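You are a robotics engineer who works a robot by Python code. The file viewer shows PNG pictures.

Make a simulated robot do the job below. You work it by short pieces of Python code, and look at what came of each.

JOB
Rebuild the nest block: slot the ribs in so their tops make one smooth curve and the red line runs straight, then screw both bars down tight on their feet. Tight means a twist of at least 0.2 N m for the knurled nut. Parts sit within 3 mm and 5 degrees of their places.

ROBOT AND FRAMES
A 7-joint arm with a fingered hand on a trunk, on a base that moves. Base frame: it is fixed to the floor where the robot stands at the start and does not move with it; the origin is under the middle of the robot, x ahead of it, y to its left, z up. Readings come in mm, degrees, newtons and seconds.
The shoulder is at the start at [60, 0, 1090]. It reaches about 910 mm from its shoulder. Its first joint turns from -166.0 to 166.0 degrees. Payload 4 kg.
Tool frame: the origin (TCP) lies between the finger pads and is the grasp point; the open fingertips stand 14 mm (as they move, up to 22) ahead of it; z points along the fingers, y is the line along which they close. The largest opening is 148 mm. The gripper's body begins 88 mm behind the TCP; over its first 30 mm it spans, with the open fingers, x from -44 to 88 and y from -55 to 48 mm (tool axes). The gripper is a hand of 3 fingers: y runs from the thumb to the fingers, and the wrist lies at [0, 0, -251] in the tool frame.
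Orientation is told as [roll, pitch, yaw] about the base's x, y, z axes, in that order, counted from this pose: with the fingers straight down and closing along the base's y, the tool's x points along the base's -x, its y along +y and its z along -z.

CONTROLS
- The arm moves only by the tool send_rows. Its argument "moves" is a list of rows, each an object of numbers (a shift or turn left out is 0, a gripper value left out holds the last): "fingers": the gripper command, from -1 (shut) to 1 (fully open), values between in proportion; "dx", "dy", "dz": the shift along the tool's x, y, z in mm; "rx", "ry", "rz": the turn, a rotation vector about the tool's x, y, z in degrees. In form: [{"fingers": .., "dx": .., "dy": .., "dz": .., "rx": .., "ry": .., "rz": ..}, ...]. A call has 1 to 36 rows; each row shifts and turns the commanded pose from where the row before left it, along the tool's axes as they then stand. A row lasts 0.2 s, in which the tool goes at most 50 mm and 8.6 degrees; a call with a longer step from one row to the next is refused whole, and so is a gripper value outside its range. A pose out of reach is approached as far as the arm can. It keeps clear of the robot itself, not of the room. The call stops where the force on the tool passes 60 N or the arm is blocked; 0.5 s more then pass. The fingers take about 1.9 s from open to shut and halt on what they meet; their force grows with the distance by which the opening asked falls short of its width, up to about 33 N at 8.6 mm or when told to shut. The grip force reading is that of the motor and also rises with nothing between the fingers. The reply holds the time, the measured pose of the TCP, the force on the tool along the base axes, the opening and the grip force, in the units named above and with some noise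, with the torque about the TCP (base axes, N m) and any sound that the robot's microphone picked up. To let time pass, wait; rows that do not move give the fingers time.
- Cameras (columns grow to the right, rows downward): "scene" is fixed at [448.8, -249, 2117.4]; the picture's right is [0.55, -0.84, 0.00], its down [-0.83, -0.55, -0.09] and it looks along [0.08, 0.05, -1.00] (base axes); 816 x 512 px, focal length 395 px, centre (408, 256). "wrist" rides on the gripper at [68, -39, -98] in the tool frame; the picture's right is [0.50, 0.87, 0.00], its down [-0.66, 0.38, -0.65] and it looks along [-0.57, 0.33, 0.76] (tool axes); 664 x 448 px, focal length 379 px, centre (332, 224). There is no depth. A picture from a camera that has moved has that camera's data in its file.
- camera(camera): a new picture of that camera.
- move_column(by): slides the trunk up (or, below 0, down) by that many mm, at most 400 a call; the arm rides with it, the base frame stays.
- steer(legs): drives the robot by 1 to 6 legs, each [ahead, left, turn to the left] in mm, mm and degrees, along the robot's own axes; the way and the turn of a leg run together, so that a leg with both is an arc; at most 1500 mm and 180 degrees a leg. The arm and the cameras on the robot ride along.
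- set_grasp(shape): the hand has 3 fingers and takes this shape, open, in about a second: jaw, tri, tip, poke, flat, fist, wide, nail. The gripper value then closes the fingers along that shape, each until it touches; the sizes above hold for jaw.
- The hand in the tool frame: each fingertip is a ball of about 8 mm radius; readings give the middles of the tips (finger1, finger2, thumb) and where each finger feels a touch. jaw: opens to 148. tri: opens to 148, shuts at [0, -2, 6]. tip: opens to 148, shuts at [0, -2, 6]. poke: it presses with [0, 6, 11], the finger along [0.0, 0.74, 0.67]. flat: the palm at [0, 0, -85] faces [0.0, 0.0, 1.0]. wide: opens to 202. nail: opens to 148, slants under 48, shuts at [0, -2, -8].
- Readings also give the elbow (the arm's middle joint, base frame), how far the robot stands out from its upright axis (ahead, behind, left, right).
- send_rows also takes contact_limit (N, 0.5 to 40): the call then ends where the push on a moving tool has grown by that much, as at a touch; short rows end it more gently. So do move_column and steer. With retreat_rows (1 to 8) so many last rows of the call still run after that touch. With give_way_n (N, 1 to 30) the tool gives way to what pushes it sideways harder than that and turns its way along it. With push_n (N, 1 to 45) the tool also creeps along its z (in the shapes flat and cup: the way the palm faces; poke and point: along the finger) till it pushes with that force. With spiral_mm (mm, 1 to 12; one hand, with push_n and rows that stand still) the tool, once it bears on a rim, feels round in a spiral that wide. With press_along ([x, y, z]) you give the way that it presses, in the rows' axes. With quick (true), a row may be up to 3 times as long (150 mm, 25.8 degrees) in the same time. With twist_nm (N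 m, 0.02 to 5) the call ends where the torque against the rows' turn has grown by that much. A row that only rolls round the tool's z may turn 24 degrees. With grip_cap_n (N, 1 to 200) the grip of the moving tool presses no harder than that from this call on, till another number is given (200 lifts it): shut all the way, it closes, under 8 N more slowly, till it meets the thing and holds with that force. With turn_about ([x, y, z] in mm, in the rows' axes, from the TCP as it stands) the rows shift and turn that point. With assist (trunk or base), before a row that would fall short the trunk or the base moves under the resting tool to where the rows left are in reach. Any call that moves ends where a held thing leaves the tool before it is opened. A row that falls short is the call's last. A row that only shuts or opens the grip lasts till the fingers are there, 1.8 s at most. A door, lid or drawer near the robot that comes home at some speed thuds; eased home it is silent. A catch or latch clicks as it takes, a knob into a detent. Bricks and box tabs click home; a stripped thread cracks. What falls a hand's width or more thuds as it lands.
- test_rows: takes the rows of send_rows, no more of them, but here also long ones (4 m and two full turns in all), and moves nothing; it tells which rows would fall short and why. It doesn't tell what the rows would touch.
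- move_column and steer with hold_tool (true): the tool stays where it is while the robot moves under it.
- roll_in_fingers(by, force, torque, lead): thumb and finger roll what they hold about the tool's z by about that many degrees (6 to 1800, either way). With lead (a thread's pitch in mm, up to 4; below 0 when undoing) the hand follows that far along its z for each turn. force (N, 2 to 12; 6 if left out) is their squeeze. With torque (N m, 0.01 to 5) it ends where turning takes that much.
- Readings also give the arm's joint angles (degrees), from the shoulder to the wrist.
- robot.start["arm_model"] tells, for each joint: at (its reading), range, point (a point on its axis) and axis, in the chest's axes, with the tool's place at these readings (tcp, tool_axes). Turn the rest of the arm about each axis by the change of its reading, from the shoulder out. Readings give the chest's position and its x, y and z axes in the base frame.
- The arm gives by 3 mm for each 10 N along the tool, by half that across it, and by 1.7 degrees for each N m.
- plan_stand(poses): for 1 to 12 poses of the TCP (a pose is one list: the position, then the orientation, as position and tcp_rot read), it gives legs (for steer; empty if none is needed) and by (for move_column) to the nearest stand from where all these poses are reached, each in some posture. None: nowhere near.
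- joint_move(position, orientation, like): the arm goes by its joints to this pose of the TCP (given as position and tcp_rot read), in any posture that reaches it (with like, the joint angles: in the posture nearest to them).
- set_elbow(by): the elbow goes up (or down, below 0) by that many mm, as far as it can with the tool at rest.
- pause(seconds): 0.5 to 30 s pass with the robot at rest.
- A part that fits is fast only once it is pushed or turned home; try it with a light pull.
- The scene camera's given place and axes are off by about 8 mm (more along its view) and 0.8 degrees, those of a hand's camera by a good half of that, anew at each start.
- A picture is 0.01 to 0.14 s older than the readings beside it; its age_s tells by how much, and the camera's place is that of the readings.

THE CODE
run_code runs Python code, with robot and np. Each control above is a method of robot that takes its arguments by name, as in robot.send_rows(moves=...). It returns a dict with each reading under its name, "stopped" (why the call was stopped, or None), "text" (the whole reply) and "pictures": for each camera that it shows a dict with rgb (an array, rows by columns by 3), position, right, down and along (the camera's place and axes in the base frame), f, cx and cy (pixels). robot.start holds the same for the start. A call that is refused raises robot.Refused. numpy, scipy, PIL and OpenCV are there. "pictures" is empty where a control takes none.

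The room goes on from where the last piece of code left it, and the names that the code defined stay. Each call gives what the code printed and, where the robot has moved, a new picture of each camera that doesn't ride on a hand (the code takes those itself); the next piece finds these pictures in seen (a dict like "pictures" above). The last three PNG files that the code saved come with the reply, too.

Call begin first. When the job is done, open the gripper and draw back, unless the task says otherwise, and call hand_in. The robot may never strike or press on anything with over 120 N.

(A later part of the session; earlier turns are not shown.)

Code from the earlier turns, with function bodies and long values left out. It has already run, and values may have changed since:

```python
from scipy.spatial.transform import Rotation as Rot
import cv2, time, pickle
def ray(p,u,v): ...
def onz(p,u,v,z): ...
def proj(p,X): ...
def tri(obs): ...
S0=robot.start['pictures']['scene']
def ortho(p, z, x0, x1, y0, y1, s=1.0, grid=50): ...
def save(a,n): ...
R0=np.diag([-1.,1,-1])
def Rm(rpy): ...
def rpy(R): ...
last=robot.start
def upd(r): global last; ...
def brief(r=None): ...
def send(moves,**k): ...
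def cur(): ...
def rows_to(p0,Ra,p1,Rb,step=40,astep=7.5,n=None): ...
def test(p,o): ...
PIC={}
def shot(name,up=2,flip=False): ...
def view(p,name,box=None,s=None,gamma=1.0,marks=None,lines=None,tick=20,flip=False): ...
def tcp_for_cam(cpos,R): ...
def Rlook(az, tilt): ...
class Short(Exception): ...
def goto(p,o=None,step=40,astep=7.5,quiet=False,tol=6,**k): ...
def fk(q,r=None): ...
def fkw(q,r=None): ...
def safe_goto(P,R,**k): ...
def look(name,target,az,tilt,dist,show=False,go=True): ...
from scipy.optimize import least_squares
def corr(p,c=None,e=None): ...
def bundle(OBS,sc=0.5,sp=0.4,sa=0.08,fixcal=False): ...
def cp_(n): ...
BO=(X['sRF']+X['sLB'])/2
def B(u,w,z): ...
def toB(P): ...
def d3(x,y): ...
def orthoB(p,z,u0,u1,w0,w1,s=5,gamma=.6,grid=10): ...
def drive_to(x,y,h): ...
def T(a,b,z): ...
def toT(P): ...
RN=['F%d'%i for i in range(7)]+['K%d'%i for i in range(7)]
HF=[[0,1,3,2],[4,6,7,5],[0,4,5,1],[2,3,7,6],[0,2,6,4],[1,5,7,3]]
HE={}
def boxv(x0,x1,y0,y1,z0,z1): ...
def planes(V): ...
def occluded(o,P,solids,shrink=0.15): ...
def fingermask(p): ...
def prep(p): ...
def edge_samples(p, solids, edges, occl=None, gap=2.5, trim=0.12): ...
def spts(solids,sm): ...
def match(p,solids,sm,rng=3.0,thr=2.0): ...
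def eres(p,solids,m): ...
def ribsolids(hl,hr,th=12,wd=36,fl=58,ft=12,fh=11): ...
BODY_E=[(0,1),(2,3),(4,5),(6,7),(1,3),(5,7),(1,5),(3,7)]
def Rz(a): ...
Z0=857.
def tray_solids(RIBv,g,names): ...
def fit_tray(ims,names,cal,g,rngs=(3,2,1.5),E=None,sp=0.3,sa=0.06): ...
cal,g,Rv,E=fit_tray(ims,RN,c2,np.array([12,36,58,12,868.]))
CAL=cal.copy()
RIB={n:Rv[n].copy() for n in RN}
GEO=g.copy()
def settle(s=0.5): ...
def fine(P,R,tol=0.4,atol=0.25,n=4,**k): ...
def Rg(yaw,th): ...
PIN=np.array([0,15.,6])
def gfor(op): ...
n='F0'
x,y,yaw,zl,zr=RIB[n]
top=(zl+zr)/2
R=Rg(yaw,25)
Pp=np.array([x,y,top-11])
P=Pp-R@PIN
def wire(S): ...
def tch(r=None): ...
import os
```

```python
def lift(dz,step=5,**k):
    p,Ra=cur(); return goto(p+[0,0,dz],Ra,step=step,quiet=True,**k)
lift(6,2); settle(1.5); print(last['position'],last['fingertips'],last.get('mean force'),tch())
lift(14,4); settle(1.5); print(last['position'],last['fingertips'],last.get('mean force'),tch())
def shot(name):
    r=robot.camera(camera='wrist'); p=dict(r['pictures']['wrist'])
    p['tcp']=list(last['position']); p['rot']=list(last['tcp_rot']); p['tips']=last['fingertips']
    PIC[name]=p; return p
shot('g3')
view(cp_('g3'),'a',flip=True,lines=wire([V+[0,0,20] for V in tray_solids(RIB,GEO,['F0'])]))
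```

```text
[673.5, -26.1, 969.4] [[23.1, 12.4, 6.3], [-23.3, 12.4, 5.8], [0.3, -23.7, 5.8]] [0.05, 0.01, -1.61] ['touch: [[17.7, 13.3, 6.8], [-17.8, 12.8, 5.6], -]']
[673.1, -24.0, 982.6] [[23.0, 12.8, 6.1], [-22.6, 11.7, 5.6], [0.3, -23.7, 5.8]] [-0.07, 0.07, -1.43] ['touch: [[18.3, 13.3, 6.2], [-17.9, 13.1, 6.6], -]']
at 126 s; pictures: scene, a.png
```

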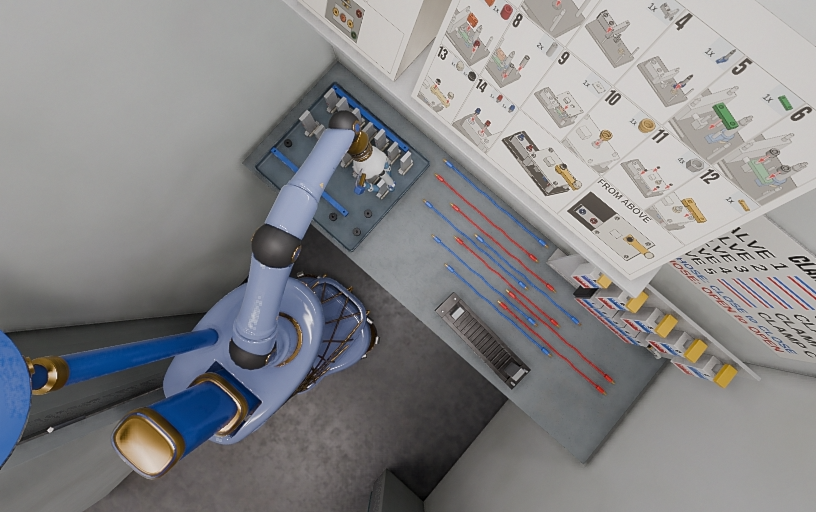

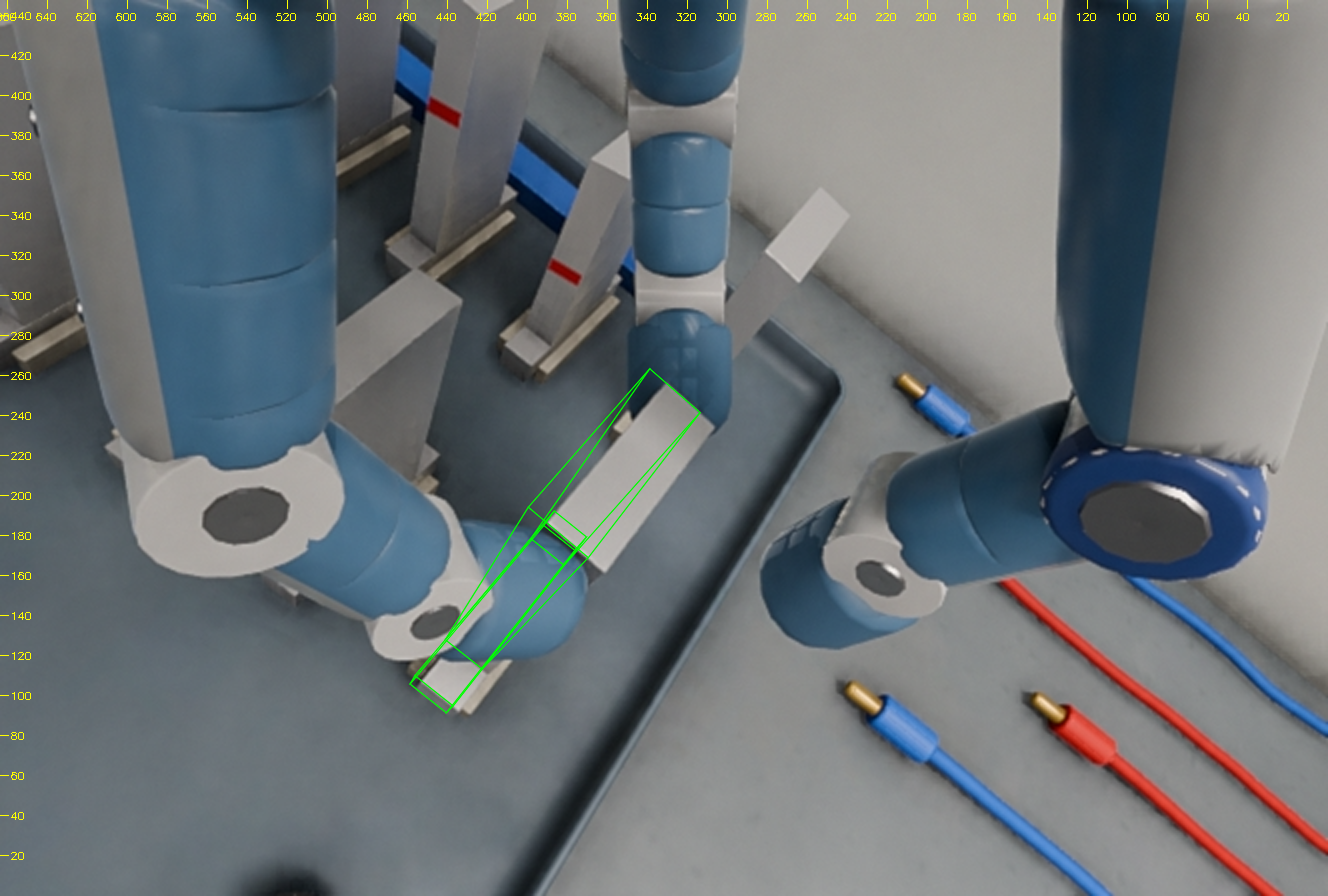

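```python
def fl2(poly): return np.array([(664-x/2,448-y/2) for x,y in poly],np.int32)
def holdmask(p,far=True):
    a=cv2.GaussianBlur(p['rgb'].astype(np.float32),(0,0),1.0)
    blue=((a[...,2]-a[...,0])>0.33*a[...,2])&(a[...,2]>25)
    blue=cv2.morphologyEx(blue.astype(np.uint8),cv2.MORPH_OPEN,np.ones((3,3),np.uint8))
    m=cv2.dilate(blue,np.ones((5,5),np.uint8))
    if not far: m[:,:352][200:,:]=0
    for poly in [[(20,0),(340,0),(340,425),(450,490),(470,560),(500,610),(460,660),(400,670),(360,640),(250,580),(120,560),(80,420)],
                 [(815,540),(890,445),(1050,400),(1050,0),(1328,0),(1328,560),(1100,590),(950,610),(900,625)]]+([[(618,0),(745,0),(735,320),(620,320)]] if far else []):
        cv2.fillPoly(m,[fl2(poly)],1)
    return m>0
def rib_dims(n):
    zl,zr=RIB[n][3:5]; return zl-Z0,zr-Z0
FH=11.5
def rib_at(n,pose):
    # pose: x,y,z of the foot's bottom middle, then rotation vector (deg) in the base frame
    Q=Rot.from_rotvec(pose[3:],degrees=True).as_matrix()
    return [V@Q.T+pose[:3] for V in ribsolids(*rib_dims(n),12.05,36,58.2,12.05,FH)]
ALL_E=[(0,a,b) for a,b in BODY_E]+[(1,a,b) for a,b in HE if (a,b) not in [(1,5),(3,7)]]+[(1,1,5),(1,3,7)]
def fit_held(n,name,pose0,rngs=(8,5,3,2,1.5),prior=(3,3,1.5,3,2,2),verbose=True):
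    p0=PIC[name]; prep(p0); p=corr(p0); p['mask']=holdmask(p0,far=False)
    hl,hr=rib_dims(n); Q0=Rot.from_rotvec(pose0[3:],degrees=True)
    piv=np.array([0,0,(hl+hr)/2-11]); c0=pose0[:3]+Q0.apply(piv)
    def mk(x):
        Q=Q0*Rot.from_rotvec(x[3:],degrees=True); return np.concatenate([c0+Q0.apply(x[:3])-Q.apply(piv),Q.as_rotvec(degrees=True)])
    x=np.zeros(6)
    for rng in rngs:
        S=rib_at(n,mk(x)); sm=edge_samples(p,S,ALL_E,gap=1.5)
        # long foot edges only count beside the body
        keep=~((sm[:,0]==1)&np.isin(sm[:,1]*10+sm[:,2],[15,37])&(sm[:,3]>.17)&(sm[:,3]<.83))
        sm=sm[keep]
        ex=np.array([(1,a,b,t) for a,b in [(1,5),(3,7)] for t in (.03,.06,.09,.12,.88,.91,.94,.97)])
        Pp=spts(S,ex)[0]; q=proj(p,Pp); ok=(q[:,0]>5)&(q[:,0]<659)&(q[:,1]>5)&(q[:,1]<443)
        ok[ok]&=~p['mask'][q[ok,1].astype(int),q[ok,0].astype(int)]; ok&=~occluded(np.array(p['position']),Pp,S)
        sm=np.vstack([sm,ex[ok]])
        m=match(p,S,sm,rng,thr=3)
        s=least_squares(lambda x:np.concatenate([eres(p,rib_at(n,mk(x)),m)/0.4,x/np.array(prior)]),x,loss='cauchy',f_scale=max(1,rng/1.5)); x=s.x
    sd=np.sqrt(np.diag(np.linalg.inv(s.jac.T@s.jac)))
    if verbose: print('fit',len(m[0]),'foot pts',int((m[0][:,0]==1).sum()),'med %.2f'%(np.median(abs(s.fun[:-6]))*.4),'d',x,'sd',sd)
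    return mk(x),m
def vis_wire(p,S):
    L=[];o=np.array(p['position'])
    for V in S:
        for a,b in HE:
            t=np.linspace(0,1,13)[:,None]; Pp=V[a]*(1-t)+V[b]*t; mid=(Pp[1:]+Pp[:-1])/2
            oc=occluded(o,mid,S)
            L+=[(Pp[i]*.8+Pp[i+1]*.2,Pp[i]*.2+Pp[i+1]*.8) for i in range(12) if not oc[i]]
    return L
pose0=np.array([*RIB['F0'][:2],Z0+19,0,0,RIB['F0'][2]])
pose,m=fit_held('F0','g3',pose0); print(pose)
def in_tool(pose,name):
    p=PIC[name]; Rt=Rm(p['rot']); return Rt.T@(pose[:3]-p['tcp']), Rt.T@Rot.from_rotvec(pose[3:],degrees=True).as_matrix()
def from_tool(h,P_,Rt): return np.concatenate([np.array(P_)+Rt@h[0],Rot.from_matrix(Rt@h[1]).as_rotvec(degrees=True)])
H=in_tool(pose,'g3')
a=view(cp_('g3'),'a',box=(290,60,480,280),s=4,flip=True,lines=vis_wire(cp_('g3'),rib_at('F0',pose)))
PINH=np.array([0,12.5,6])
p,Ra=cur(); pin=p+Ra@PINH; R2=Rg(-8.6,15)
goto(pin-R2@PINH,R2,astep=2); settle(1.0); shot('g4')
pose2,m=fit_held('F0','g4',from_tool(H,*cur())); print(pose2, tch())
b=view(cp_('g4'),'b',box=(290,60,480,280),s=4,flip=True,lines=vis_wire(cp_('g4'),rib_at('F0',pose2)))
save(np.hstack([a,b]),'a.png'); os.remove('b.png')
```

```text
fit 86 foot pts 35 med 0.10 d [-0.36 -3.5   1.27  0.98 -0.11 -0.14] sd [0.1  0.03 0.17 0.1  0.05 0.24]
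[675.17 -15.35 877.28   0.97  -0.18  -8.74]
t 127.5 pos [672.1, -25.7, 981.8] rot [-15.2, -0.2, -8.7] F [-0.2, 0.4, -1.0] T [-0.03, 0.0, 0.0] open 33.3 gf 0.1 stop None
fit 68 foot pts 36 med 0.08 d [-0.85 -1.02  0.02  0.91 -0.03  1.03] sd [0.1  0.08 0.18 0.23 0.05 0.61]
[676.63   1.29 879.7   11.94  -1.3   -8.17] ['touch: [[18.4, 13.2, 5.9], [-18.1, 12.8, 5.9], -]']
at 129 s; pictures: scene, a.png
```

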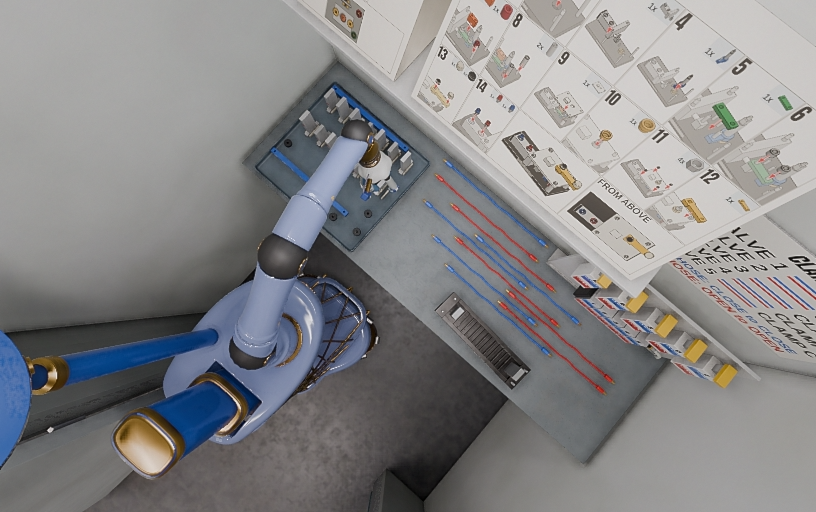

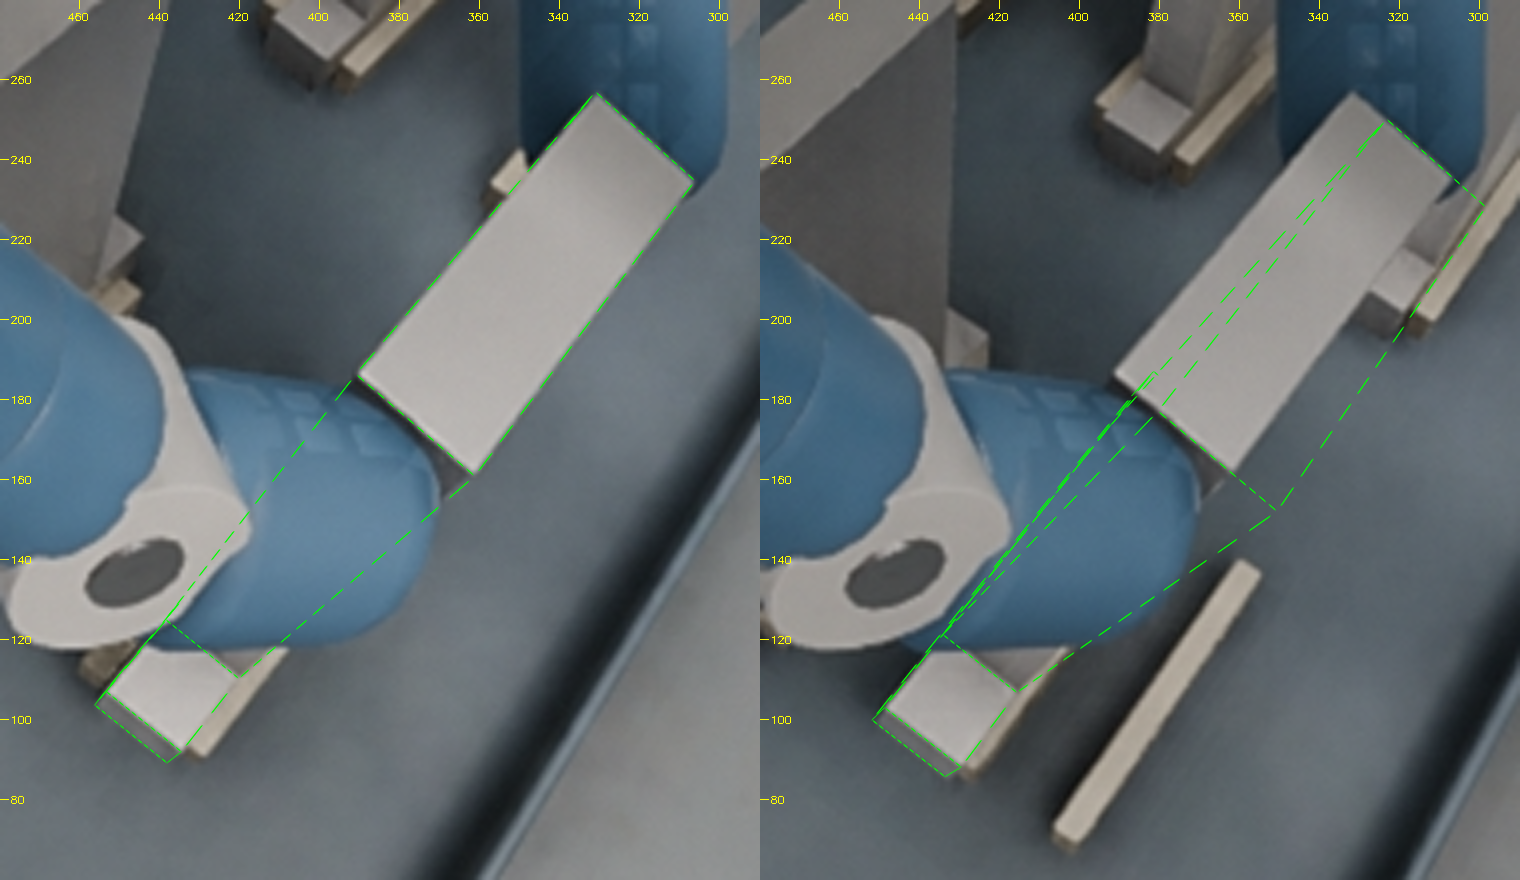

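```python
for k,p in PIC.items():
    Rt=Rm(p['rot']); print(k,Rt.T@(p['position']-np.array(p['tcp'])),np.round(Rt.T@p['along'],4).tolist(),np.round(Rt.T@p['right'],4).tolist())
settle(5); shot('g5')
a=view(cp_('g4'),'a',box=(290,60,480,280),s=4,flip=True)
b=view(cp_('g5'),'a',box=(290,60,480,280),s=4,flip=True)
save(np.hstack([a,b]),'a.png')
```

```text
b1 [ 69.11 -36.71 -98.26] [-0.5644, 0.3284, 0.7574] [0.501, 0.8655, -0.002]
b2 [ 68.28 -38.07 -98.07] [-0.5684, 0.3275, 0.7547] [0.5004, 0.8658, 0.0011]
b3 [ 67.55 -38.44 -98.33] [-0.5669, 0.3271, 0.7561] [0.4998, 0.8661, -0.0001]
b4 [ 69.9  -38.44 -98.27] [-0.5652, 0.3278, 0.757] [0.501, 0.8655, -0.0007]
b5 [ 67.87 -38.6  -98.37] [-0.5671, 0.326, 0.7564] [0.4993, 0.8665, 0.0011]
b6 [ 68.85 -38.16 -96.66] [-0.5658, 0.3264, 0.7571] [0.4992, 0.8664, -0.0004]
b7 [ 70.26 -36.93 -99.65] [-0.5659, 0.3244, 0.758] [0.4997, 0.8662, 0.0025]
t0 [ 68.14 -37.74 -97.65] [-0.5667, 0.3254, 0.757] [0.4994, 0.8665, 0.0016]
t1 [ 68.24 -38.51 -97.87] [-0.5648, 0.3274, 0.7575] [0.5008, 0.8655, -0.0005]
t2 [ 65.82 -37.36 -97.8 ] [-0.5657, 0.3258, 0.7575] [0.4999, 0.8661, 0.0008]
t3 [ 68.28 -38.39 -98.41] [-0.5662, 0.3266, 0.7568] [0.5003, 0.8659, 0.0008]
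t4 [ 69.31 -37.26 -97.03] [-0.5647, 0.3288, 0.7569] [0.502, 0.865, -0.0012]
t5 [ 68.73 -38.01 -98.85] [-0.5654, 0.3271, 0.7573] [0.5006, 0.8657, -0.0001]
t6 [ 70.15 -40.08 -98.44] [-0.5672, 0.3266, 0.756] [0.5003, 0.8657, 0.0013]
t7 [ 68.98 -38.34 -98.11] [-0.5662, 0.328, 0.7563] [0.5014, 0.8652, 0.0]
t8 [ 68.1  -38.39 -98.24] [-0.5675, 0.3258, 0.7562] [0.4982, 0.8671, 0.0003]
t9 [ 66.98 -39.07 -99.09] [-0.5672, 0.3271, 0.7559] [0.5011, 0.8653, 0.0016]
t10 [ 68.41 -39.36 -96.12] [-0.5692, 0.3259, 0.7548] [0.4996, 0.8661, 0.0028]
t11 [ 69.76 -40.62 -98.28] [-0.5671, 0.3258, 0.7565] [0.5006, 0.8657, 0.0023]
g0 [ 68.36 -38.65 -99.88] [-0.5645, 0.3284, 0.7573] [0.5037, 0.8638, 0.0008]
g1 [ 67.81 -38.36 -97.47] [-0.5653, 0.3289, 0.7565] [0.5023, 0.8647, -0.0005]
g2 [ 67.99 -38.14 -97.43] [-0.567, 0.3272, 0.756] [0.5016, 0.8652, 0.0018]
g3 [ 66.9  -40.52 -99.09] [-0.5656, 0.3265, 0.7572] [0.5003, 0.8659, 0.0004]
g4 [  67.59  -38.31 -100.2 ] [-0.5656, 0.3291, 0.7564] [0.502, 0.8649, -0.0009]
at 134 s; pictures: scene, a.png
```

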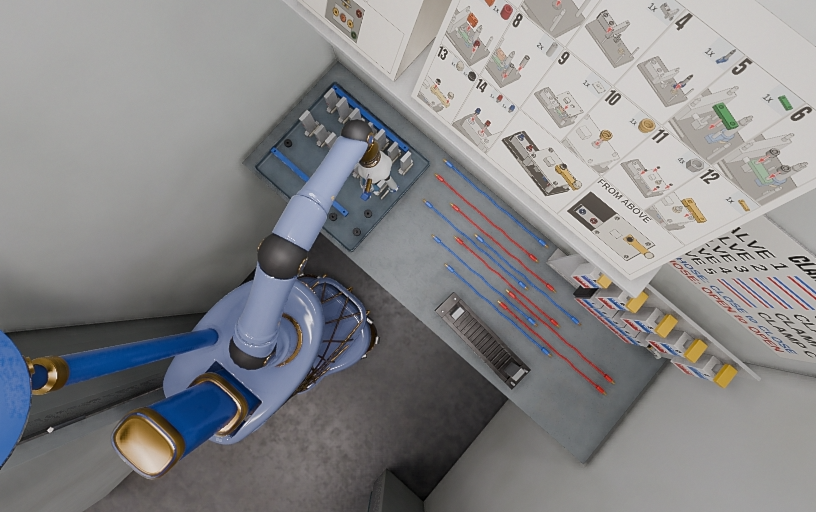

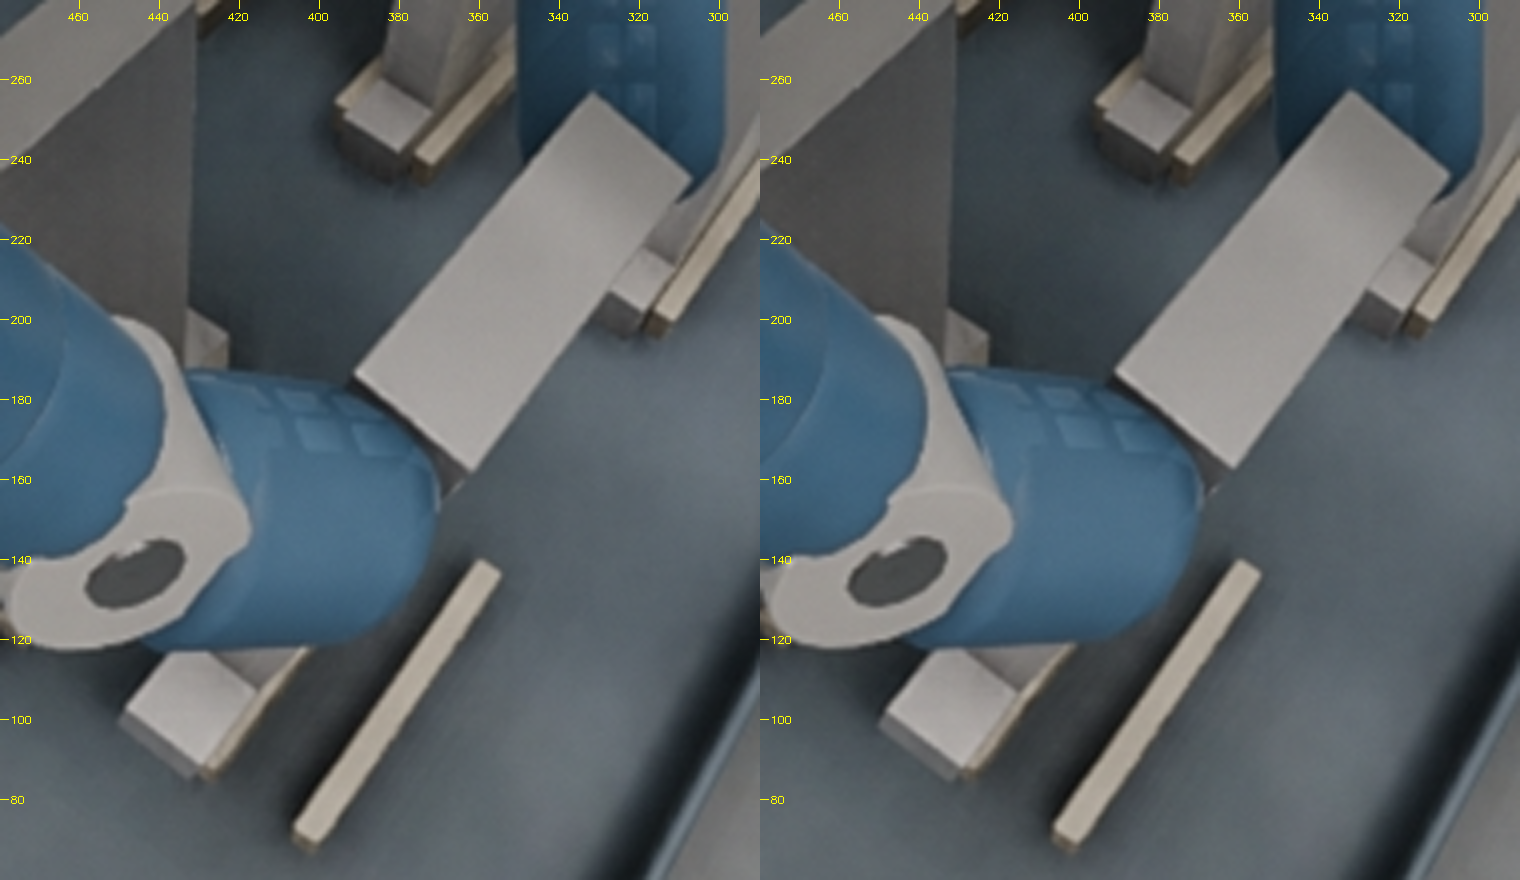

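```python
p,Ra=cur(); pin=p+Ra@PINH; R2=Rg(-8.6,25)
goto(pin-R2@PINH,R2,astep=2)
ims=['t3','t4','t5','t6','t7','t8','t9','t10','t11']
RIBsave={n:RIB[n].copy() for n in RN}
cal_,g_,Rv_,E_=fit_tray(ims,RN,CAL,GEO,rngs=(3,2,1.5,1.5),sp=1.5,sa=0.15)
CM=np.mean([Rm(p['rot']).T@(p['position']-np.array(p['tcp'])) for p in PIC.values()],0); print(CM)
for i,e in zip(ims,E_):
    p=PIC[i]; d=np.array(p['tcp'])+Rm(p['rot'])@CM-p['position']
    print(i,'vision-cam',e,' tcp-cam',d)
```

```text
t 135.1 pos [673.4, -25.6, 983.0] rot [-24.9, -0.1, -8.6] F [-0.1, 0.8, -0.7] T [-0.01, -0.06, -0.02] open 33.0 gf 0.0 stop None
3 6011 med 0.19557405487345275 [  2.7    3.35  -0.45   0.06  -0.16  -0.25  12.06  35.99  58.33  12.05 869.35]
2 6010 med 0.1503202756653783 [  2.67   3.35  -0.46   0.06  -0.16  -0.25  12.07  35.98  58.33  12.05 869.36]
1.5 5990 med 0.11980041255475951 [  2.4    3.31   0.05   0.07  -0.13  -0.26  12.05  35.96  58.32  12.05 869.01]
1.5 5991 med 0.11881283988814206 [  2.38   3.32   0.03   0.07  -0.13  -0.26  12.05  35.96  58.32  12.05 869.03]
sd [1.02 1.69 2.7  0.06 0.15 0.2  0.09 0.26 0.43 0.13 2.94]
[ 68.36 -38.43 -98.31]
t3 vision-cam [ 0.27  0.08 -0.19  0.03 -0.01 -0.02]  tcp-cam [-0.07  0.01 -0.11]
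t4 vision-cam [-0.46 -0.41  0.65 -0.07 -0.02 -0.08]  tcp-cam [-0.17 -1.48  1.3 ]
t5 vision-cam [-0.25  0.27 -0.28 -0.04 -0.05 -0.  ]  tcp-cam [ 0.19 -0.55 -0.51]
t6 vision-cam [ 0.21 -0.2   0.07  0.03  0.06  0.  ]  tcp-cam [ 2.31  0.21 -0.77]
t7 vision-cam [-0.27  0.62  0.14 -0.01  0.01 -0.01]  tcp-cam [ 0.47 -0.46  0.06]
t8 vision-cam [0.02 0.12 0.31 0.08 0.05 0.1 ]  tcp-cam [-0.25 -0.01  0.09]
t9 vision-cam [ 0.57 -0.28 -1.01  0.03  0.08  0.01]  tcp-cam [-1.55 -0.38 -0.6 ]
t10 vision-cam [ 0.6   0.24  0.83  0.05  0.06 -0.01]  tcp-cam [ 0.98 -0.7   2.06]
t11 vision-cam [-0.68 -0.41 -0.66 -0.01  0.13  0.01]  tcp-cam [-0.55 -2.51 -0.4 ]
at 135 s; pictures: scene
```

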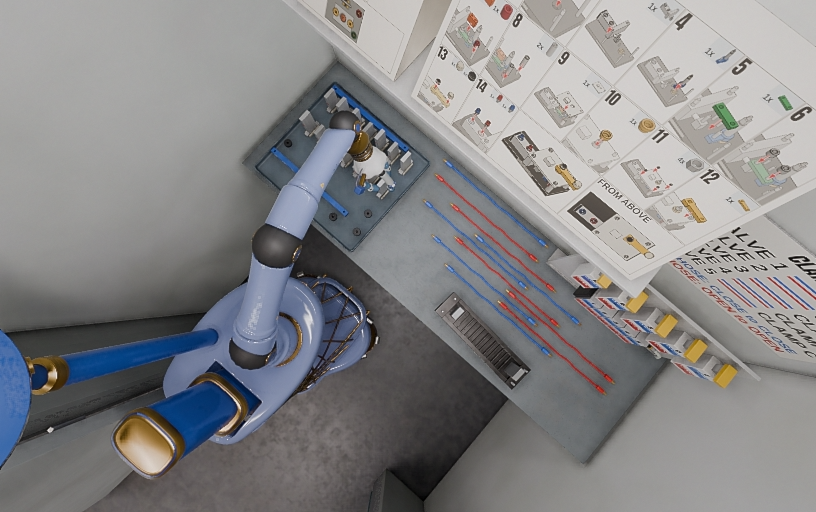

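```python
for q in [(218,313),(248,345),(243,363),(300,220),(507,400),(425,498),(387,469)]: print(q,toT(onz(S0,*q,0)))
CAM_R=np.array([[0.5,0.8660254,0],[0,0,0],[-0.5662,0.3269,0.7567]]); CAM_R[2]/=np.linalg.norm(CAM_R[2]); CAM_R[1]=np.cross(CAM_R[2],CAM_R[0]); CAM_R=CAM_R.T
CM=np.array([68.3,-38.6,-98.2])
camT=corr(dict(position=CM,right=CAM_R[:,0],down=CAM_R[:,1],along=CAM_R[:,2],f=378.6,cx=332.,cy=224.))
def onx(u,v,x):
    o,d=ray(camT,u,v); return o+d*(x-o[0])/d[0]
for nm,pts in {'op62':[(353,280),(70,358)],'op44':[(410,300),(137,365)],'op33':[(1328-879,896-578),(1328-1146,896-523)],'op148':[(60,151),(10,360)]}.items():
    print(nm,[onx(x/2,y/2,10) for x,y in pts])
def tool_from_cam(p):
    M=np.array([p['right'],p['down'],p['along']],float).T
    Rt=Rot.from_matrix(M@CAM_R.T).as_matrix(); return np.array(p['position'])-Rt@CM,Rt
lift(130,15); settle(); brief(); print(tch())
```

```text
(218, 313) [-270.68  500.93    0.  ]
(248, 345) [-288.01  266.13    0.  ]
(243, 363) [-373.22  222.19    0.  ]
(300, 220) [384.89 510.65   0.  ]
(507, 400) [ 393.55 -944.67    0.  ]
(425, 498) [-254.98 -940.56    0.  ]
(387, 469) [-276.09 -700.8     0.  ]
op62 [array([ 10.  , -45.78, -17.87]), array([ 10.  , -61.28, -46.31])]
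op44 [array([ 10.  , -38.98, -16.68]), array([ 10.  , -56.99, -44.22])]
op33 [array([ 10.  , -33.86, -16.72]), array([ 10.  , -53.7 , -43.11])]
op148 [array([ 10.  , -77.05, -18.61]), array([ 10.  , -64.33, -48.88])]
t 137.9 pos [675.0, -25.8, 1112.9] rot [-24.8, -0.1, -8.6] F [-0.3, -0.1, -1.0] T [0.04, -0.01, -0.02] open 33.4 gf 0.2 stop None
['touch: [[17.3, 12.6, 6.1], [-17.6, 13.1, 5.9], -]']
at 138 s; pictures: scene
```

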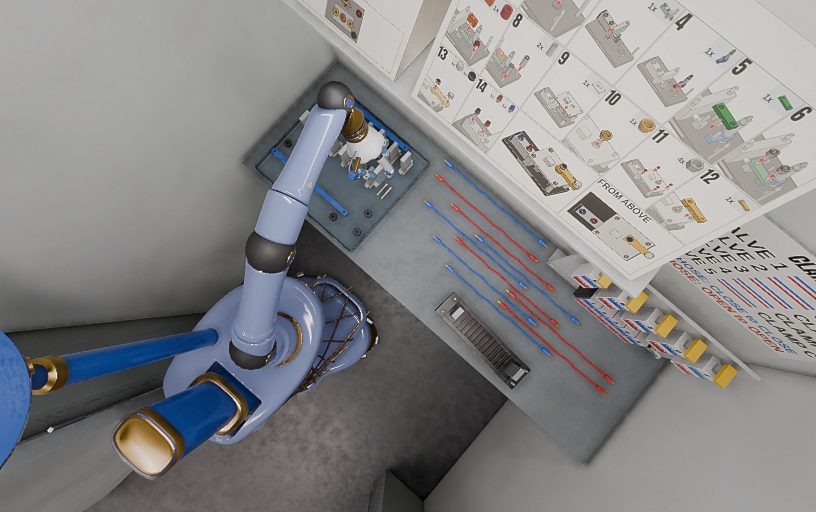

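```python
BN=['x','y','yaw','zt','pitch','dw','Wi','Wo','Lw','L','ze','zf','eu','et','ew','zRi','zRo','zLi','zLo']
BK=dict(zip(BN,[BO[0],BO[1],-13.13,881,15.8,3.2,29,41.5,134,165,883,872,118.3,15.4,36,971.6,968.4,941.2,935.2]))
def block_local(k):
    # local x = w (away from the robot), local y = u (to the left)
    S=[boxv(-k['Wo'],-k['Wi'],-k['Lw'],k['Lw'],853,k['zt']),boxv(k['Wi'],k['Wo'],-k['Lw'],k['Lw'],853,k['zt'])]
    for i in range(13):
        u=(6-i)*k['pitch']; S.append(boxv(-k['Wi'],k['Wi'],u-k['dw']/2,u+k['dw']/2,k['zf'],k['zt']))
    S.append(boxv(-k['Wo'],k['Wo'],k['Lw'],k['L'],853,k['ze'])); S.append(boxv(-k['Wo'],k['Wo'],-k['L'],-k['Lw'],853,k['ze']))
    for sg,zl,zr in [(1,k['zLo'],k['zLi']),(-1,k['zRi'],k['zRo'])]:
        b=boxv(-k['ew']/2,k['ew']/2,sg*k['eu']-k['et']/2,sg*k['eu']+k['et']/2,k['zf'],0)
        for i in range(8):
            if i&1: b[i,2]=zl if i&2 else zr
        S.append(b)
    S.append(boxv(-k['Wi'],k['Wi'],-k['Lw'],k['Lw'],853,k['zf']))
    return np.array(S)
def block_solids(k): return block_local(k)@Rz(k['yaw']).T+[k['x'],k['y'],0]
BE=[(s,a,b) for s in (0,1) for a,b in [(1,3),(5,7)]]+[(s,a,b) for s in range(2,15) for a,b in [(1,5),(3,7)]]
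BE+=[(s,a,b) for s in (15,16) for a,b in [(1,3),(5,7),(1,5),(3,7)]]+[(s,a,b) for s in (17,18) for a,b in BODY_E]
BE_FLOOR=[(s,a,b) for s in range(2,15) for a,b in [(0,4),(2,6)]]
def fit_block(ims,k0,rngs=(3,2,1.5,1.2),sp=0.45,sa=0.06,free=BN,edges=None):
    x=np.concatenate([[k0[n] for n in free],CAL,np.zeros(6*len(ims))]); nf=len(free)
    def un(x): 
        k=dict(k0); k.update(zip(free,x[:nf])); return k,x[nf:nf+6],x[nf+6:].reshape(-1,6)
    for i in ims: prep(PIC[i]); fingermask(PIC[i])
    for rng in rngs:
        k,c,E=un(x); S=block_solids(k); M=[]
        for j,i in enumerate(ims):
            p=corr(PIC[i],c,E[j]); M.append(match(p,S,edge_samples(p,S,edges or BE+BE_FLOOR),rng))
        def res(x):
            k,c,E=un(x); S=block_solids(k)
            return np.concatenate([eres(corr(PIC[i],c,E[j]),S,M[j])/0.6 for j,i in enumerate(ims)]+[(c-CAL)/np.array([.4,.6,.8,.05,.07,.1]),(E/np.array([sp]*3+[sa]*3)).ravel()])
        s=least_squares(res,x,loss='cauchy',max_nfev=10); x=s.x
        n=sum(len(m[0]) for m in M); print(rng,n,'med',np.median(abs(s.fun[:n]))*.6)
    k,c,E=un(x); print({a:round(float(b),2) for a,b in k.items()},c); print(E); return k,c,E
ims=['b1','b2','b3','b4','b5','b6','b7']
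k,c,E=fit_block(ims,BK,rngs=(4,3,2,1.5,1.2))
p=corr(PIC['b6'],c,E[5]); view(p,'a',box=(90,100,560,280),gamma=.55,lines=vis_wire(p,block_solids(k)))
```

```text
4 3888 med 0.5982959982916164
3 3746 med 0.2211851472400873
2 3907 med 0.1692411605744398
1.5 3968 med 0.16280522659521593
1.2 3978 med 0.1564123662661322
{'x': 446.36, 'y': -523.0, 'yaw': -13.03, 'zt': 879.46, 'pitch': 15.98, 'dw': 3.5, 'Wi': 29.12, 'Wo': 41.64, 'Lw': 135.0, 'L': 164.66, 'ze': 882.88, 'zf': 870.45, 'eu': 118.01, 'et': 15.9, 'ew': 35.79, 'zRi': 971.85, 'zRo': 968.83, 'zLi': 941.48, 'zLo': 935.46} [ 2.6   3.19 -0.48 -0.02 -0.27 -0.24]
[[-0.27 -0.18 -0.06 -0.01 -0.01 -0.09]
 [-0.1   1.49 -0.03 -0.03  0.01 -0.01]
 [-0.26  1.27 -0.34  0.02  0.05  0.03]
 [ 0.    0.14  0.09 -0.06  0.   -0.04]
 [ 0.16  0.06  0.18  0.03  0.03  0.05]
 [ 0.82 -0.18  0.8  -0.02 -0.02 -0.02]
 [ 1.11 -1.22 -1.36  0.01 -0.1   0.03]]
at 138 s; pictures: a.png
```

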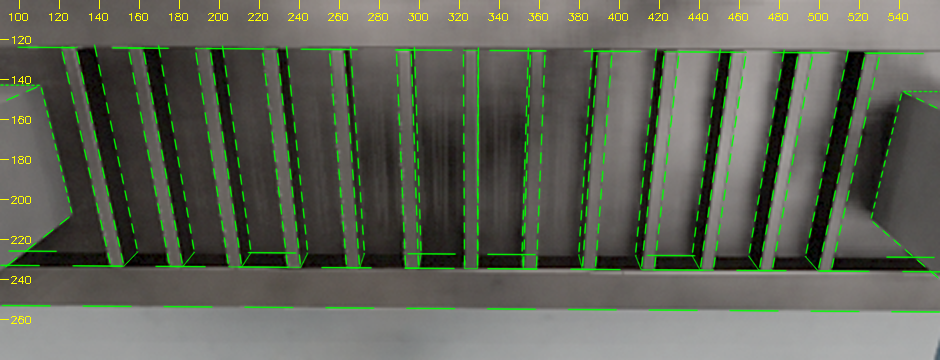

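```python
BK=dict(k); BK['pitch']=16.0
BO=np.array([BK['x'],BK['y'],0]); Wd=Rz(BK['yaw'])[:,0]; U=Rz(BK['yaw'])[:,1]
def slot_u(i): return (7.5-i)*16.0
safe_goto(T(500,0,1113),Rg(-8.6,25),step=25)
drive_to(*T(40,-400,0)[:2],-8); print(tch())
shot('g6')
# pose in the camera's frame is what stays fixed
def in_cam(pose,name):
    Pt,Rt=tool_from_cam(PIC[name]); return Rt.T@(pose[:3]-Pt), Rt.T@Rot.from_rotvec(pose[3:],degrees=True).as_matrix()
H=in_cam(pose,'g3')
pose6,m=fit_held('F0','g6',from_tool(H,*tool_from_cam(PIC['g6']))); print(pose6); H=in_cam(pose6,'g6')
def tool_for(H,foot,Q):
    Rt=Q@H[1].T; return np.array(foot)-Rt@H[0],Rt
Q=Rz(BK['yaw']); P,R=tool_for(H,B(slot_u(12),0,1000),Q); print(P,rpy(R))
safe_goto(P,R,step=25)
P,R=tool_for(H,B(slot_u(12),0,BK['zt']+12),Q); safe_goto(P,R,step=15); settle()
shot('g7')
pose7,m=fit_held('F0','g7',from_tool(H,*tool_from_cam(PIC['g7']))); print(pose7,toB(pose7[:3]))
p=cp_('g7'); view(p,'a',flip=True,gamma=.7,lines=vis_wire(p,list(block_solids(BK))+rib_at('F0',pose7)))
```

```text
t 140.6 pos [493.6, -66.2, 1112.9] rot [-24.8, -0.1, -8.6] F [0.3, 0.1, -1.4] T [0.02, 0.0, -0.04] open 33.4 gf 0.1 stop None
base [-16.4, -403.1, -7.8] None  tcp [420.0, -481.3, 1112.9]
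['touch: [[18.5, 13.6, 6.7], [-17.5, 13.3, 6.1], -]']
fit 79 foot pts 36 med 0.17 d [ 0.1   0.53  0.19 -0.93  0.36  0.09] sd [0.1  0.04 0.17 0.12 0.06 0.34]
[ 420.82 -470.02 1006.72    0.59    0.02   -9.32]
[ 428.66 -602.23 1106.73] [-25.39  -0.22 -12.57]
t 145.0 pos [429.3, -603.9, 1105.6] rot [-25.4, -0.1, -12.7] F [0.1, 0.0, -2.0] T [-0.03, -0.01, -0.02] open 33.4 gf 0.1 stop None
t 147.1 pos [428.9, -599.6, 996.4] rot [-25.5, -0.1, -12.6] F [0.1, 0.0, -0.8] T [-0.03, 0.03, -0.03] open 33.4 gf 0.0 stop None
fit 87 foot pts 36 med 0.20 d [-0.   -0.02  0.04  0.13  0.1   0.24] sd [0.1  0.04 0.17 0.1  0.06 0.24]
[ 429.3  -591.42  891.01    0.02    0.1   -12.84] [-70.5   -1.19 891.01]
at 148 s; pictures: scene, a.png
```

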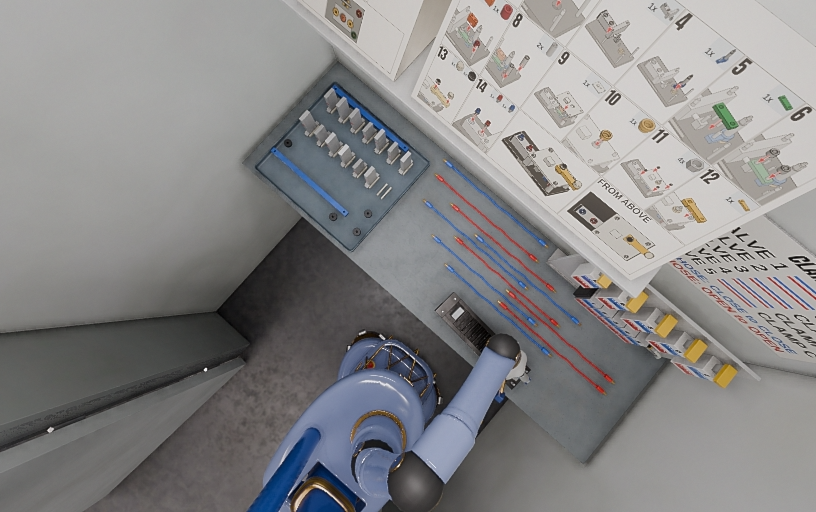

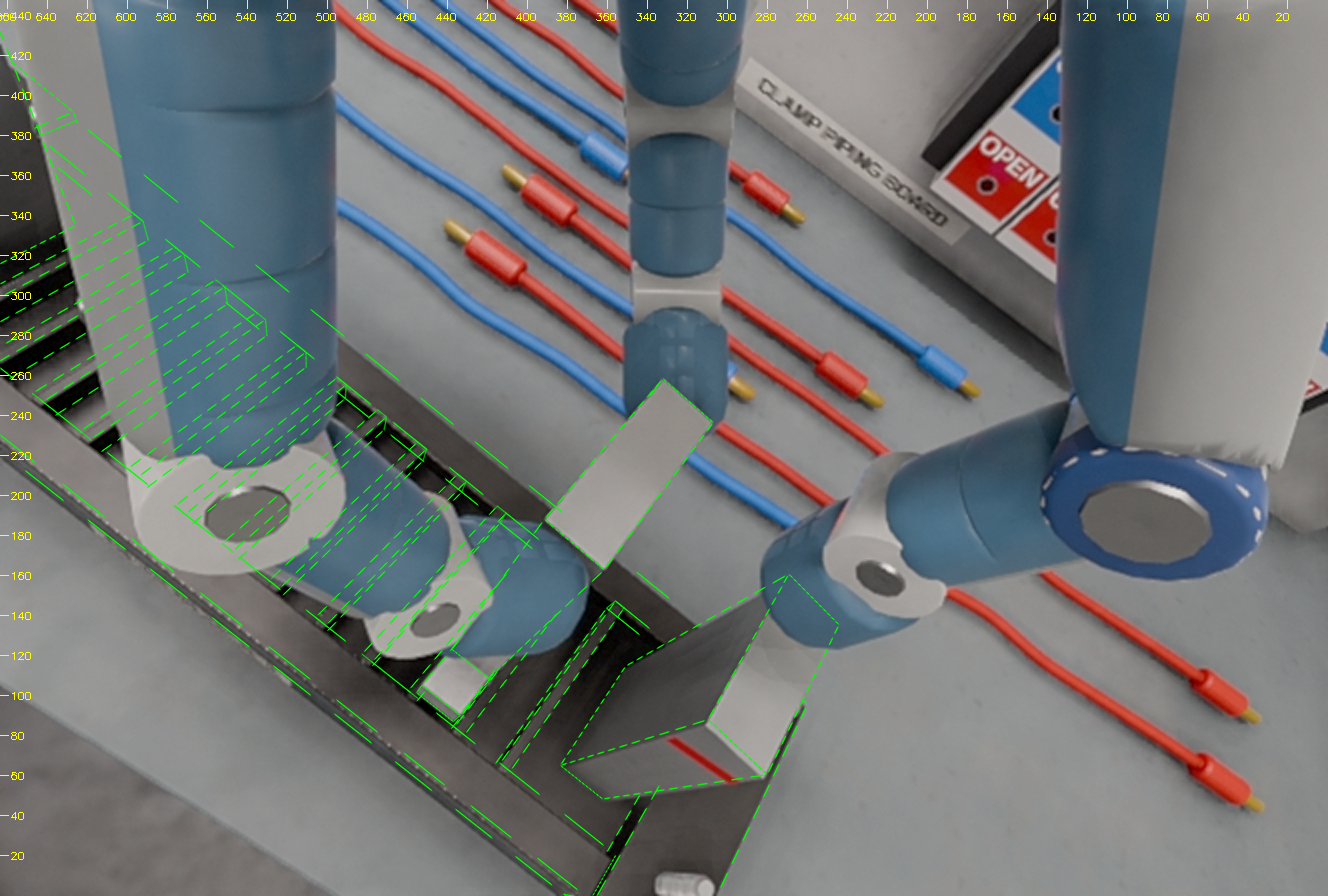

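```python
PLACED={}   # slot -> (name, reversed)
def placed_solids():
    S=[]
    for i,(n,rev) in PLACED.items():
        S+=rib_at(n,np.array([*B(slot_u(i),0,BK['zf']),0,0,BK['yaw']+(180 if rev else 0)]))
    return S
def reg_block(name,occl=(),rngs=(4,2.5,1.5,1.2),mask='hold',sp=0.8,sa=0.08,verbose=True):
    p0=PIC[name]; prep(p0)
    mk=holdmask(p0) if mask=='hold' else fingermask(p0)
    S=block_solids(BK); oc=list(occl)+placed_solids(); e=np.zeros(6)
    # keep off the outlines of what hides the block
    mk=mk.astype(np.uint8)
    for V in oc:
        q=proj(corr(p0),V)
        if ((V-p0['position'])@p0['along']).min()>20: cv2.fillConvexPoly(mk,cv2.convexHull(q.astype(np.float32)).astype(np.int32),1)
    mk=cv2.dilate(mk,np.ones((5,5),np.uint8))>0
    for rng in rngs:
        p=corr(p0,None,e); p['mask']=mk
        m=match(p,S,edge_samples(p,S,BE+BE_FLOOR,oc,gap=2.0,trim=.04) if True else None,rng,thr=2.5)
        s=least_squares(lambda e:np.concatenate([eres(corr(p0,None,e),S,m)/0.8,e/np.array([sp]*3+[sa]*3)]),e,loss='cauchy',f_scale=max(.6,rng/2.5)); e=s.x
    sd=np.sqrt(np.diag(np.linalg.inv(s.jac.T@s.jac)))
    if verbose: print('reg',len(m[0]),'med %.2f'%(np.median(abs(s.fun[:-6]))*.8),e,'sd',sd)
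    return e,m
def edge_samples(p,solids,edges,occl=None,gap=2.5,trim=0.12,nmax=40):
    o=np.array(p['position']);out=[]
    PL={}
    for (s,a,b) in edges:
        V=solids[s]
        if s not in PL:
            N,D=planes(V); PL[s]=(N@o-D)/np.linalg.norm(V.mean(0)-o)
        fs=PL[s][HE[tuple(sorted((a,b)))]]
        if fs.max()<0.0: continue
        if (V[[a,b]]-o).dot(p['along']).min()<20: continue
        q=proj(p,V[[a,b]]);L=np.linalg.norm(q[1]-q[0]); n=int(min(L*(1-2*trim)/gap,nmax if L<300 else 3*nmax))
        if n<1: continue
        thin=False
        for fi in HE[tuple(sorted((a,b)))]:
            if PL[s][fi]>-0.0:
                ov=[v for v in HF[fi] if v not in (a,b)]; qq=proj(p,V[ov]).mean(0); e=(q[1]-q[0])/L
                if abs((qq-q[0])@[-e[1],e[0]])<3.0: thin=True
        if thin: continue
        for t in trim+(1-2*trim)*(np.arange(n)+.5)/n: out.append((s,a,b,t))
    if not out: return np.zeros((0,4))
    out=np.array(out); S=np.array(solids); i=out[:,:3].astype(int); t=out[:,3:]
    P=S[i[:,0],i[:,1]]*(1-t)+S[i[:,0],i[:,2]]*t
    q=proj(p,P); H,W=p['rgb'].shape[:2]
    ok=(q[:,0]>5)&(q[:,0]<W-5)&(q[:,1]>5)&(q[:,1]<H-5)
    m=fingermask(p); ok[ok]&=~m[q[ok,1].astype(int),q[ok,0].astype(int)]
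    ok&=~occluded(o,P,solids if occl is None else list(solids)+list(occl))
    return out[ok]
def apply_e(pose,name,e):
    p=cp_(name); dR=Rot.from_rotvec(e[3:],degrees=True)
    return np.concatenate([p['position']+e[:3]+dR.apply(pose[:3]-p['position']),(dR*Rot.from_rotvec(pose[3:],degrees=True)).as_rotvec(degrees=True)])
def rel(pose,i,rev=False):
    Qs=Rz(BK['yaw']); Q=Rot.from_rotvec(pose[3:],degrees=True).as_matrix()@(Rz(180) if rev else np.eye(3))
    d=Qs.T@(pose[:3]-B(slot_u(i),0,BK['zt'])); return np.concatenate([d,Rot.from_matrix(Qs.T@Q).as_rotvec(degrees=True)])
def measure(n,i,name,rev=False,show=False,rngs=(3,2,1.5)):
    global H
    shot(name)
    pose,m1=fit_held(n,name,from_tool(H,*tool_from_cam(PIC[name])),rngs=rngs,verbose=show); H=in_cam(pose,name)
    e,m2=reg_block(name,rib_at(n,pose),verbose=show); pw=apply_e(pose,name,e); d=rel(pw,i,rev)
    print(name,'foot vs slot (w,u,z; tilt w,u; yaw)',d,'n',len(m1[0]),len(m2[0]))
    if show:
        p=corr(PIC[name],None,e); c0=proj(p,pw[:3])
        box=(330,30,530,200); s=6
        a=view(p,'a',box=box,s=s,gamma=.6,lines=vis_wire(p,list(block_solids(BK))+rib_at(n,pw)))
        for q in np.vstack([m1[1],m2[1]]): cv2.circle(a,(int((q[0]-box[0])*s),int((q[1]-box[1])*s)),1,(255,0,0),-1)
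        save(a[::-1,::-1].copy(),'a.png')
    return d
d=measure('F0',12,'g8',show=True)
view('g8','b',box=(380,50,500,140),s=10,gamma=.5,flip=True,tick=0)
```

```text
fit 143 foot pts 38 med 0.18 d [ 0.05 -0.03 -0.05  0.1   0.12  0.29] sd [0.1  0.02 0.16 0.06 0.06 0.14]
reg 587 med 0.15 [ 0.66  0.66  1.24 -0.12 -0.05 -0.04] sd [0.19 0.19 0.12 0.04 0.05 0.04]
g8 foot vs slot (w,u,z; tilt w,u; yaw) [-0.39  1.79 12.78 -0.13  0.04  0.18] n 143 587
at 148 s; pictures: a.png, b.png
```

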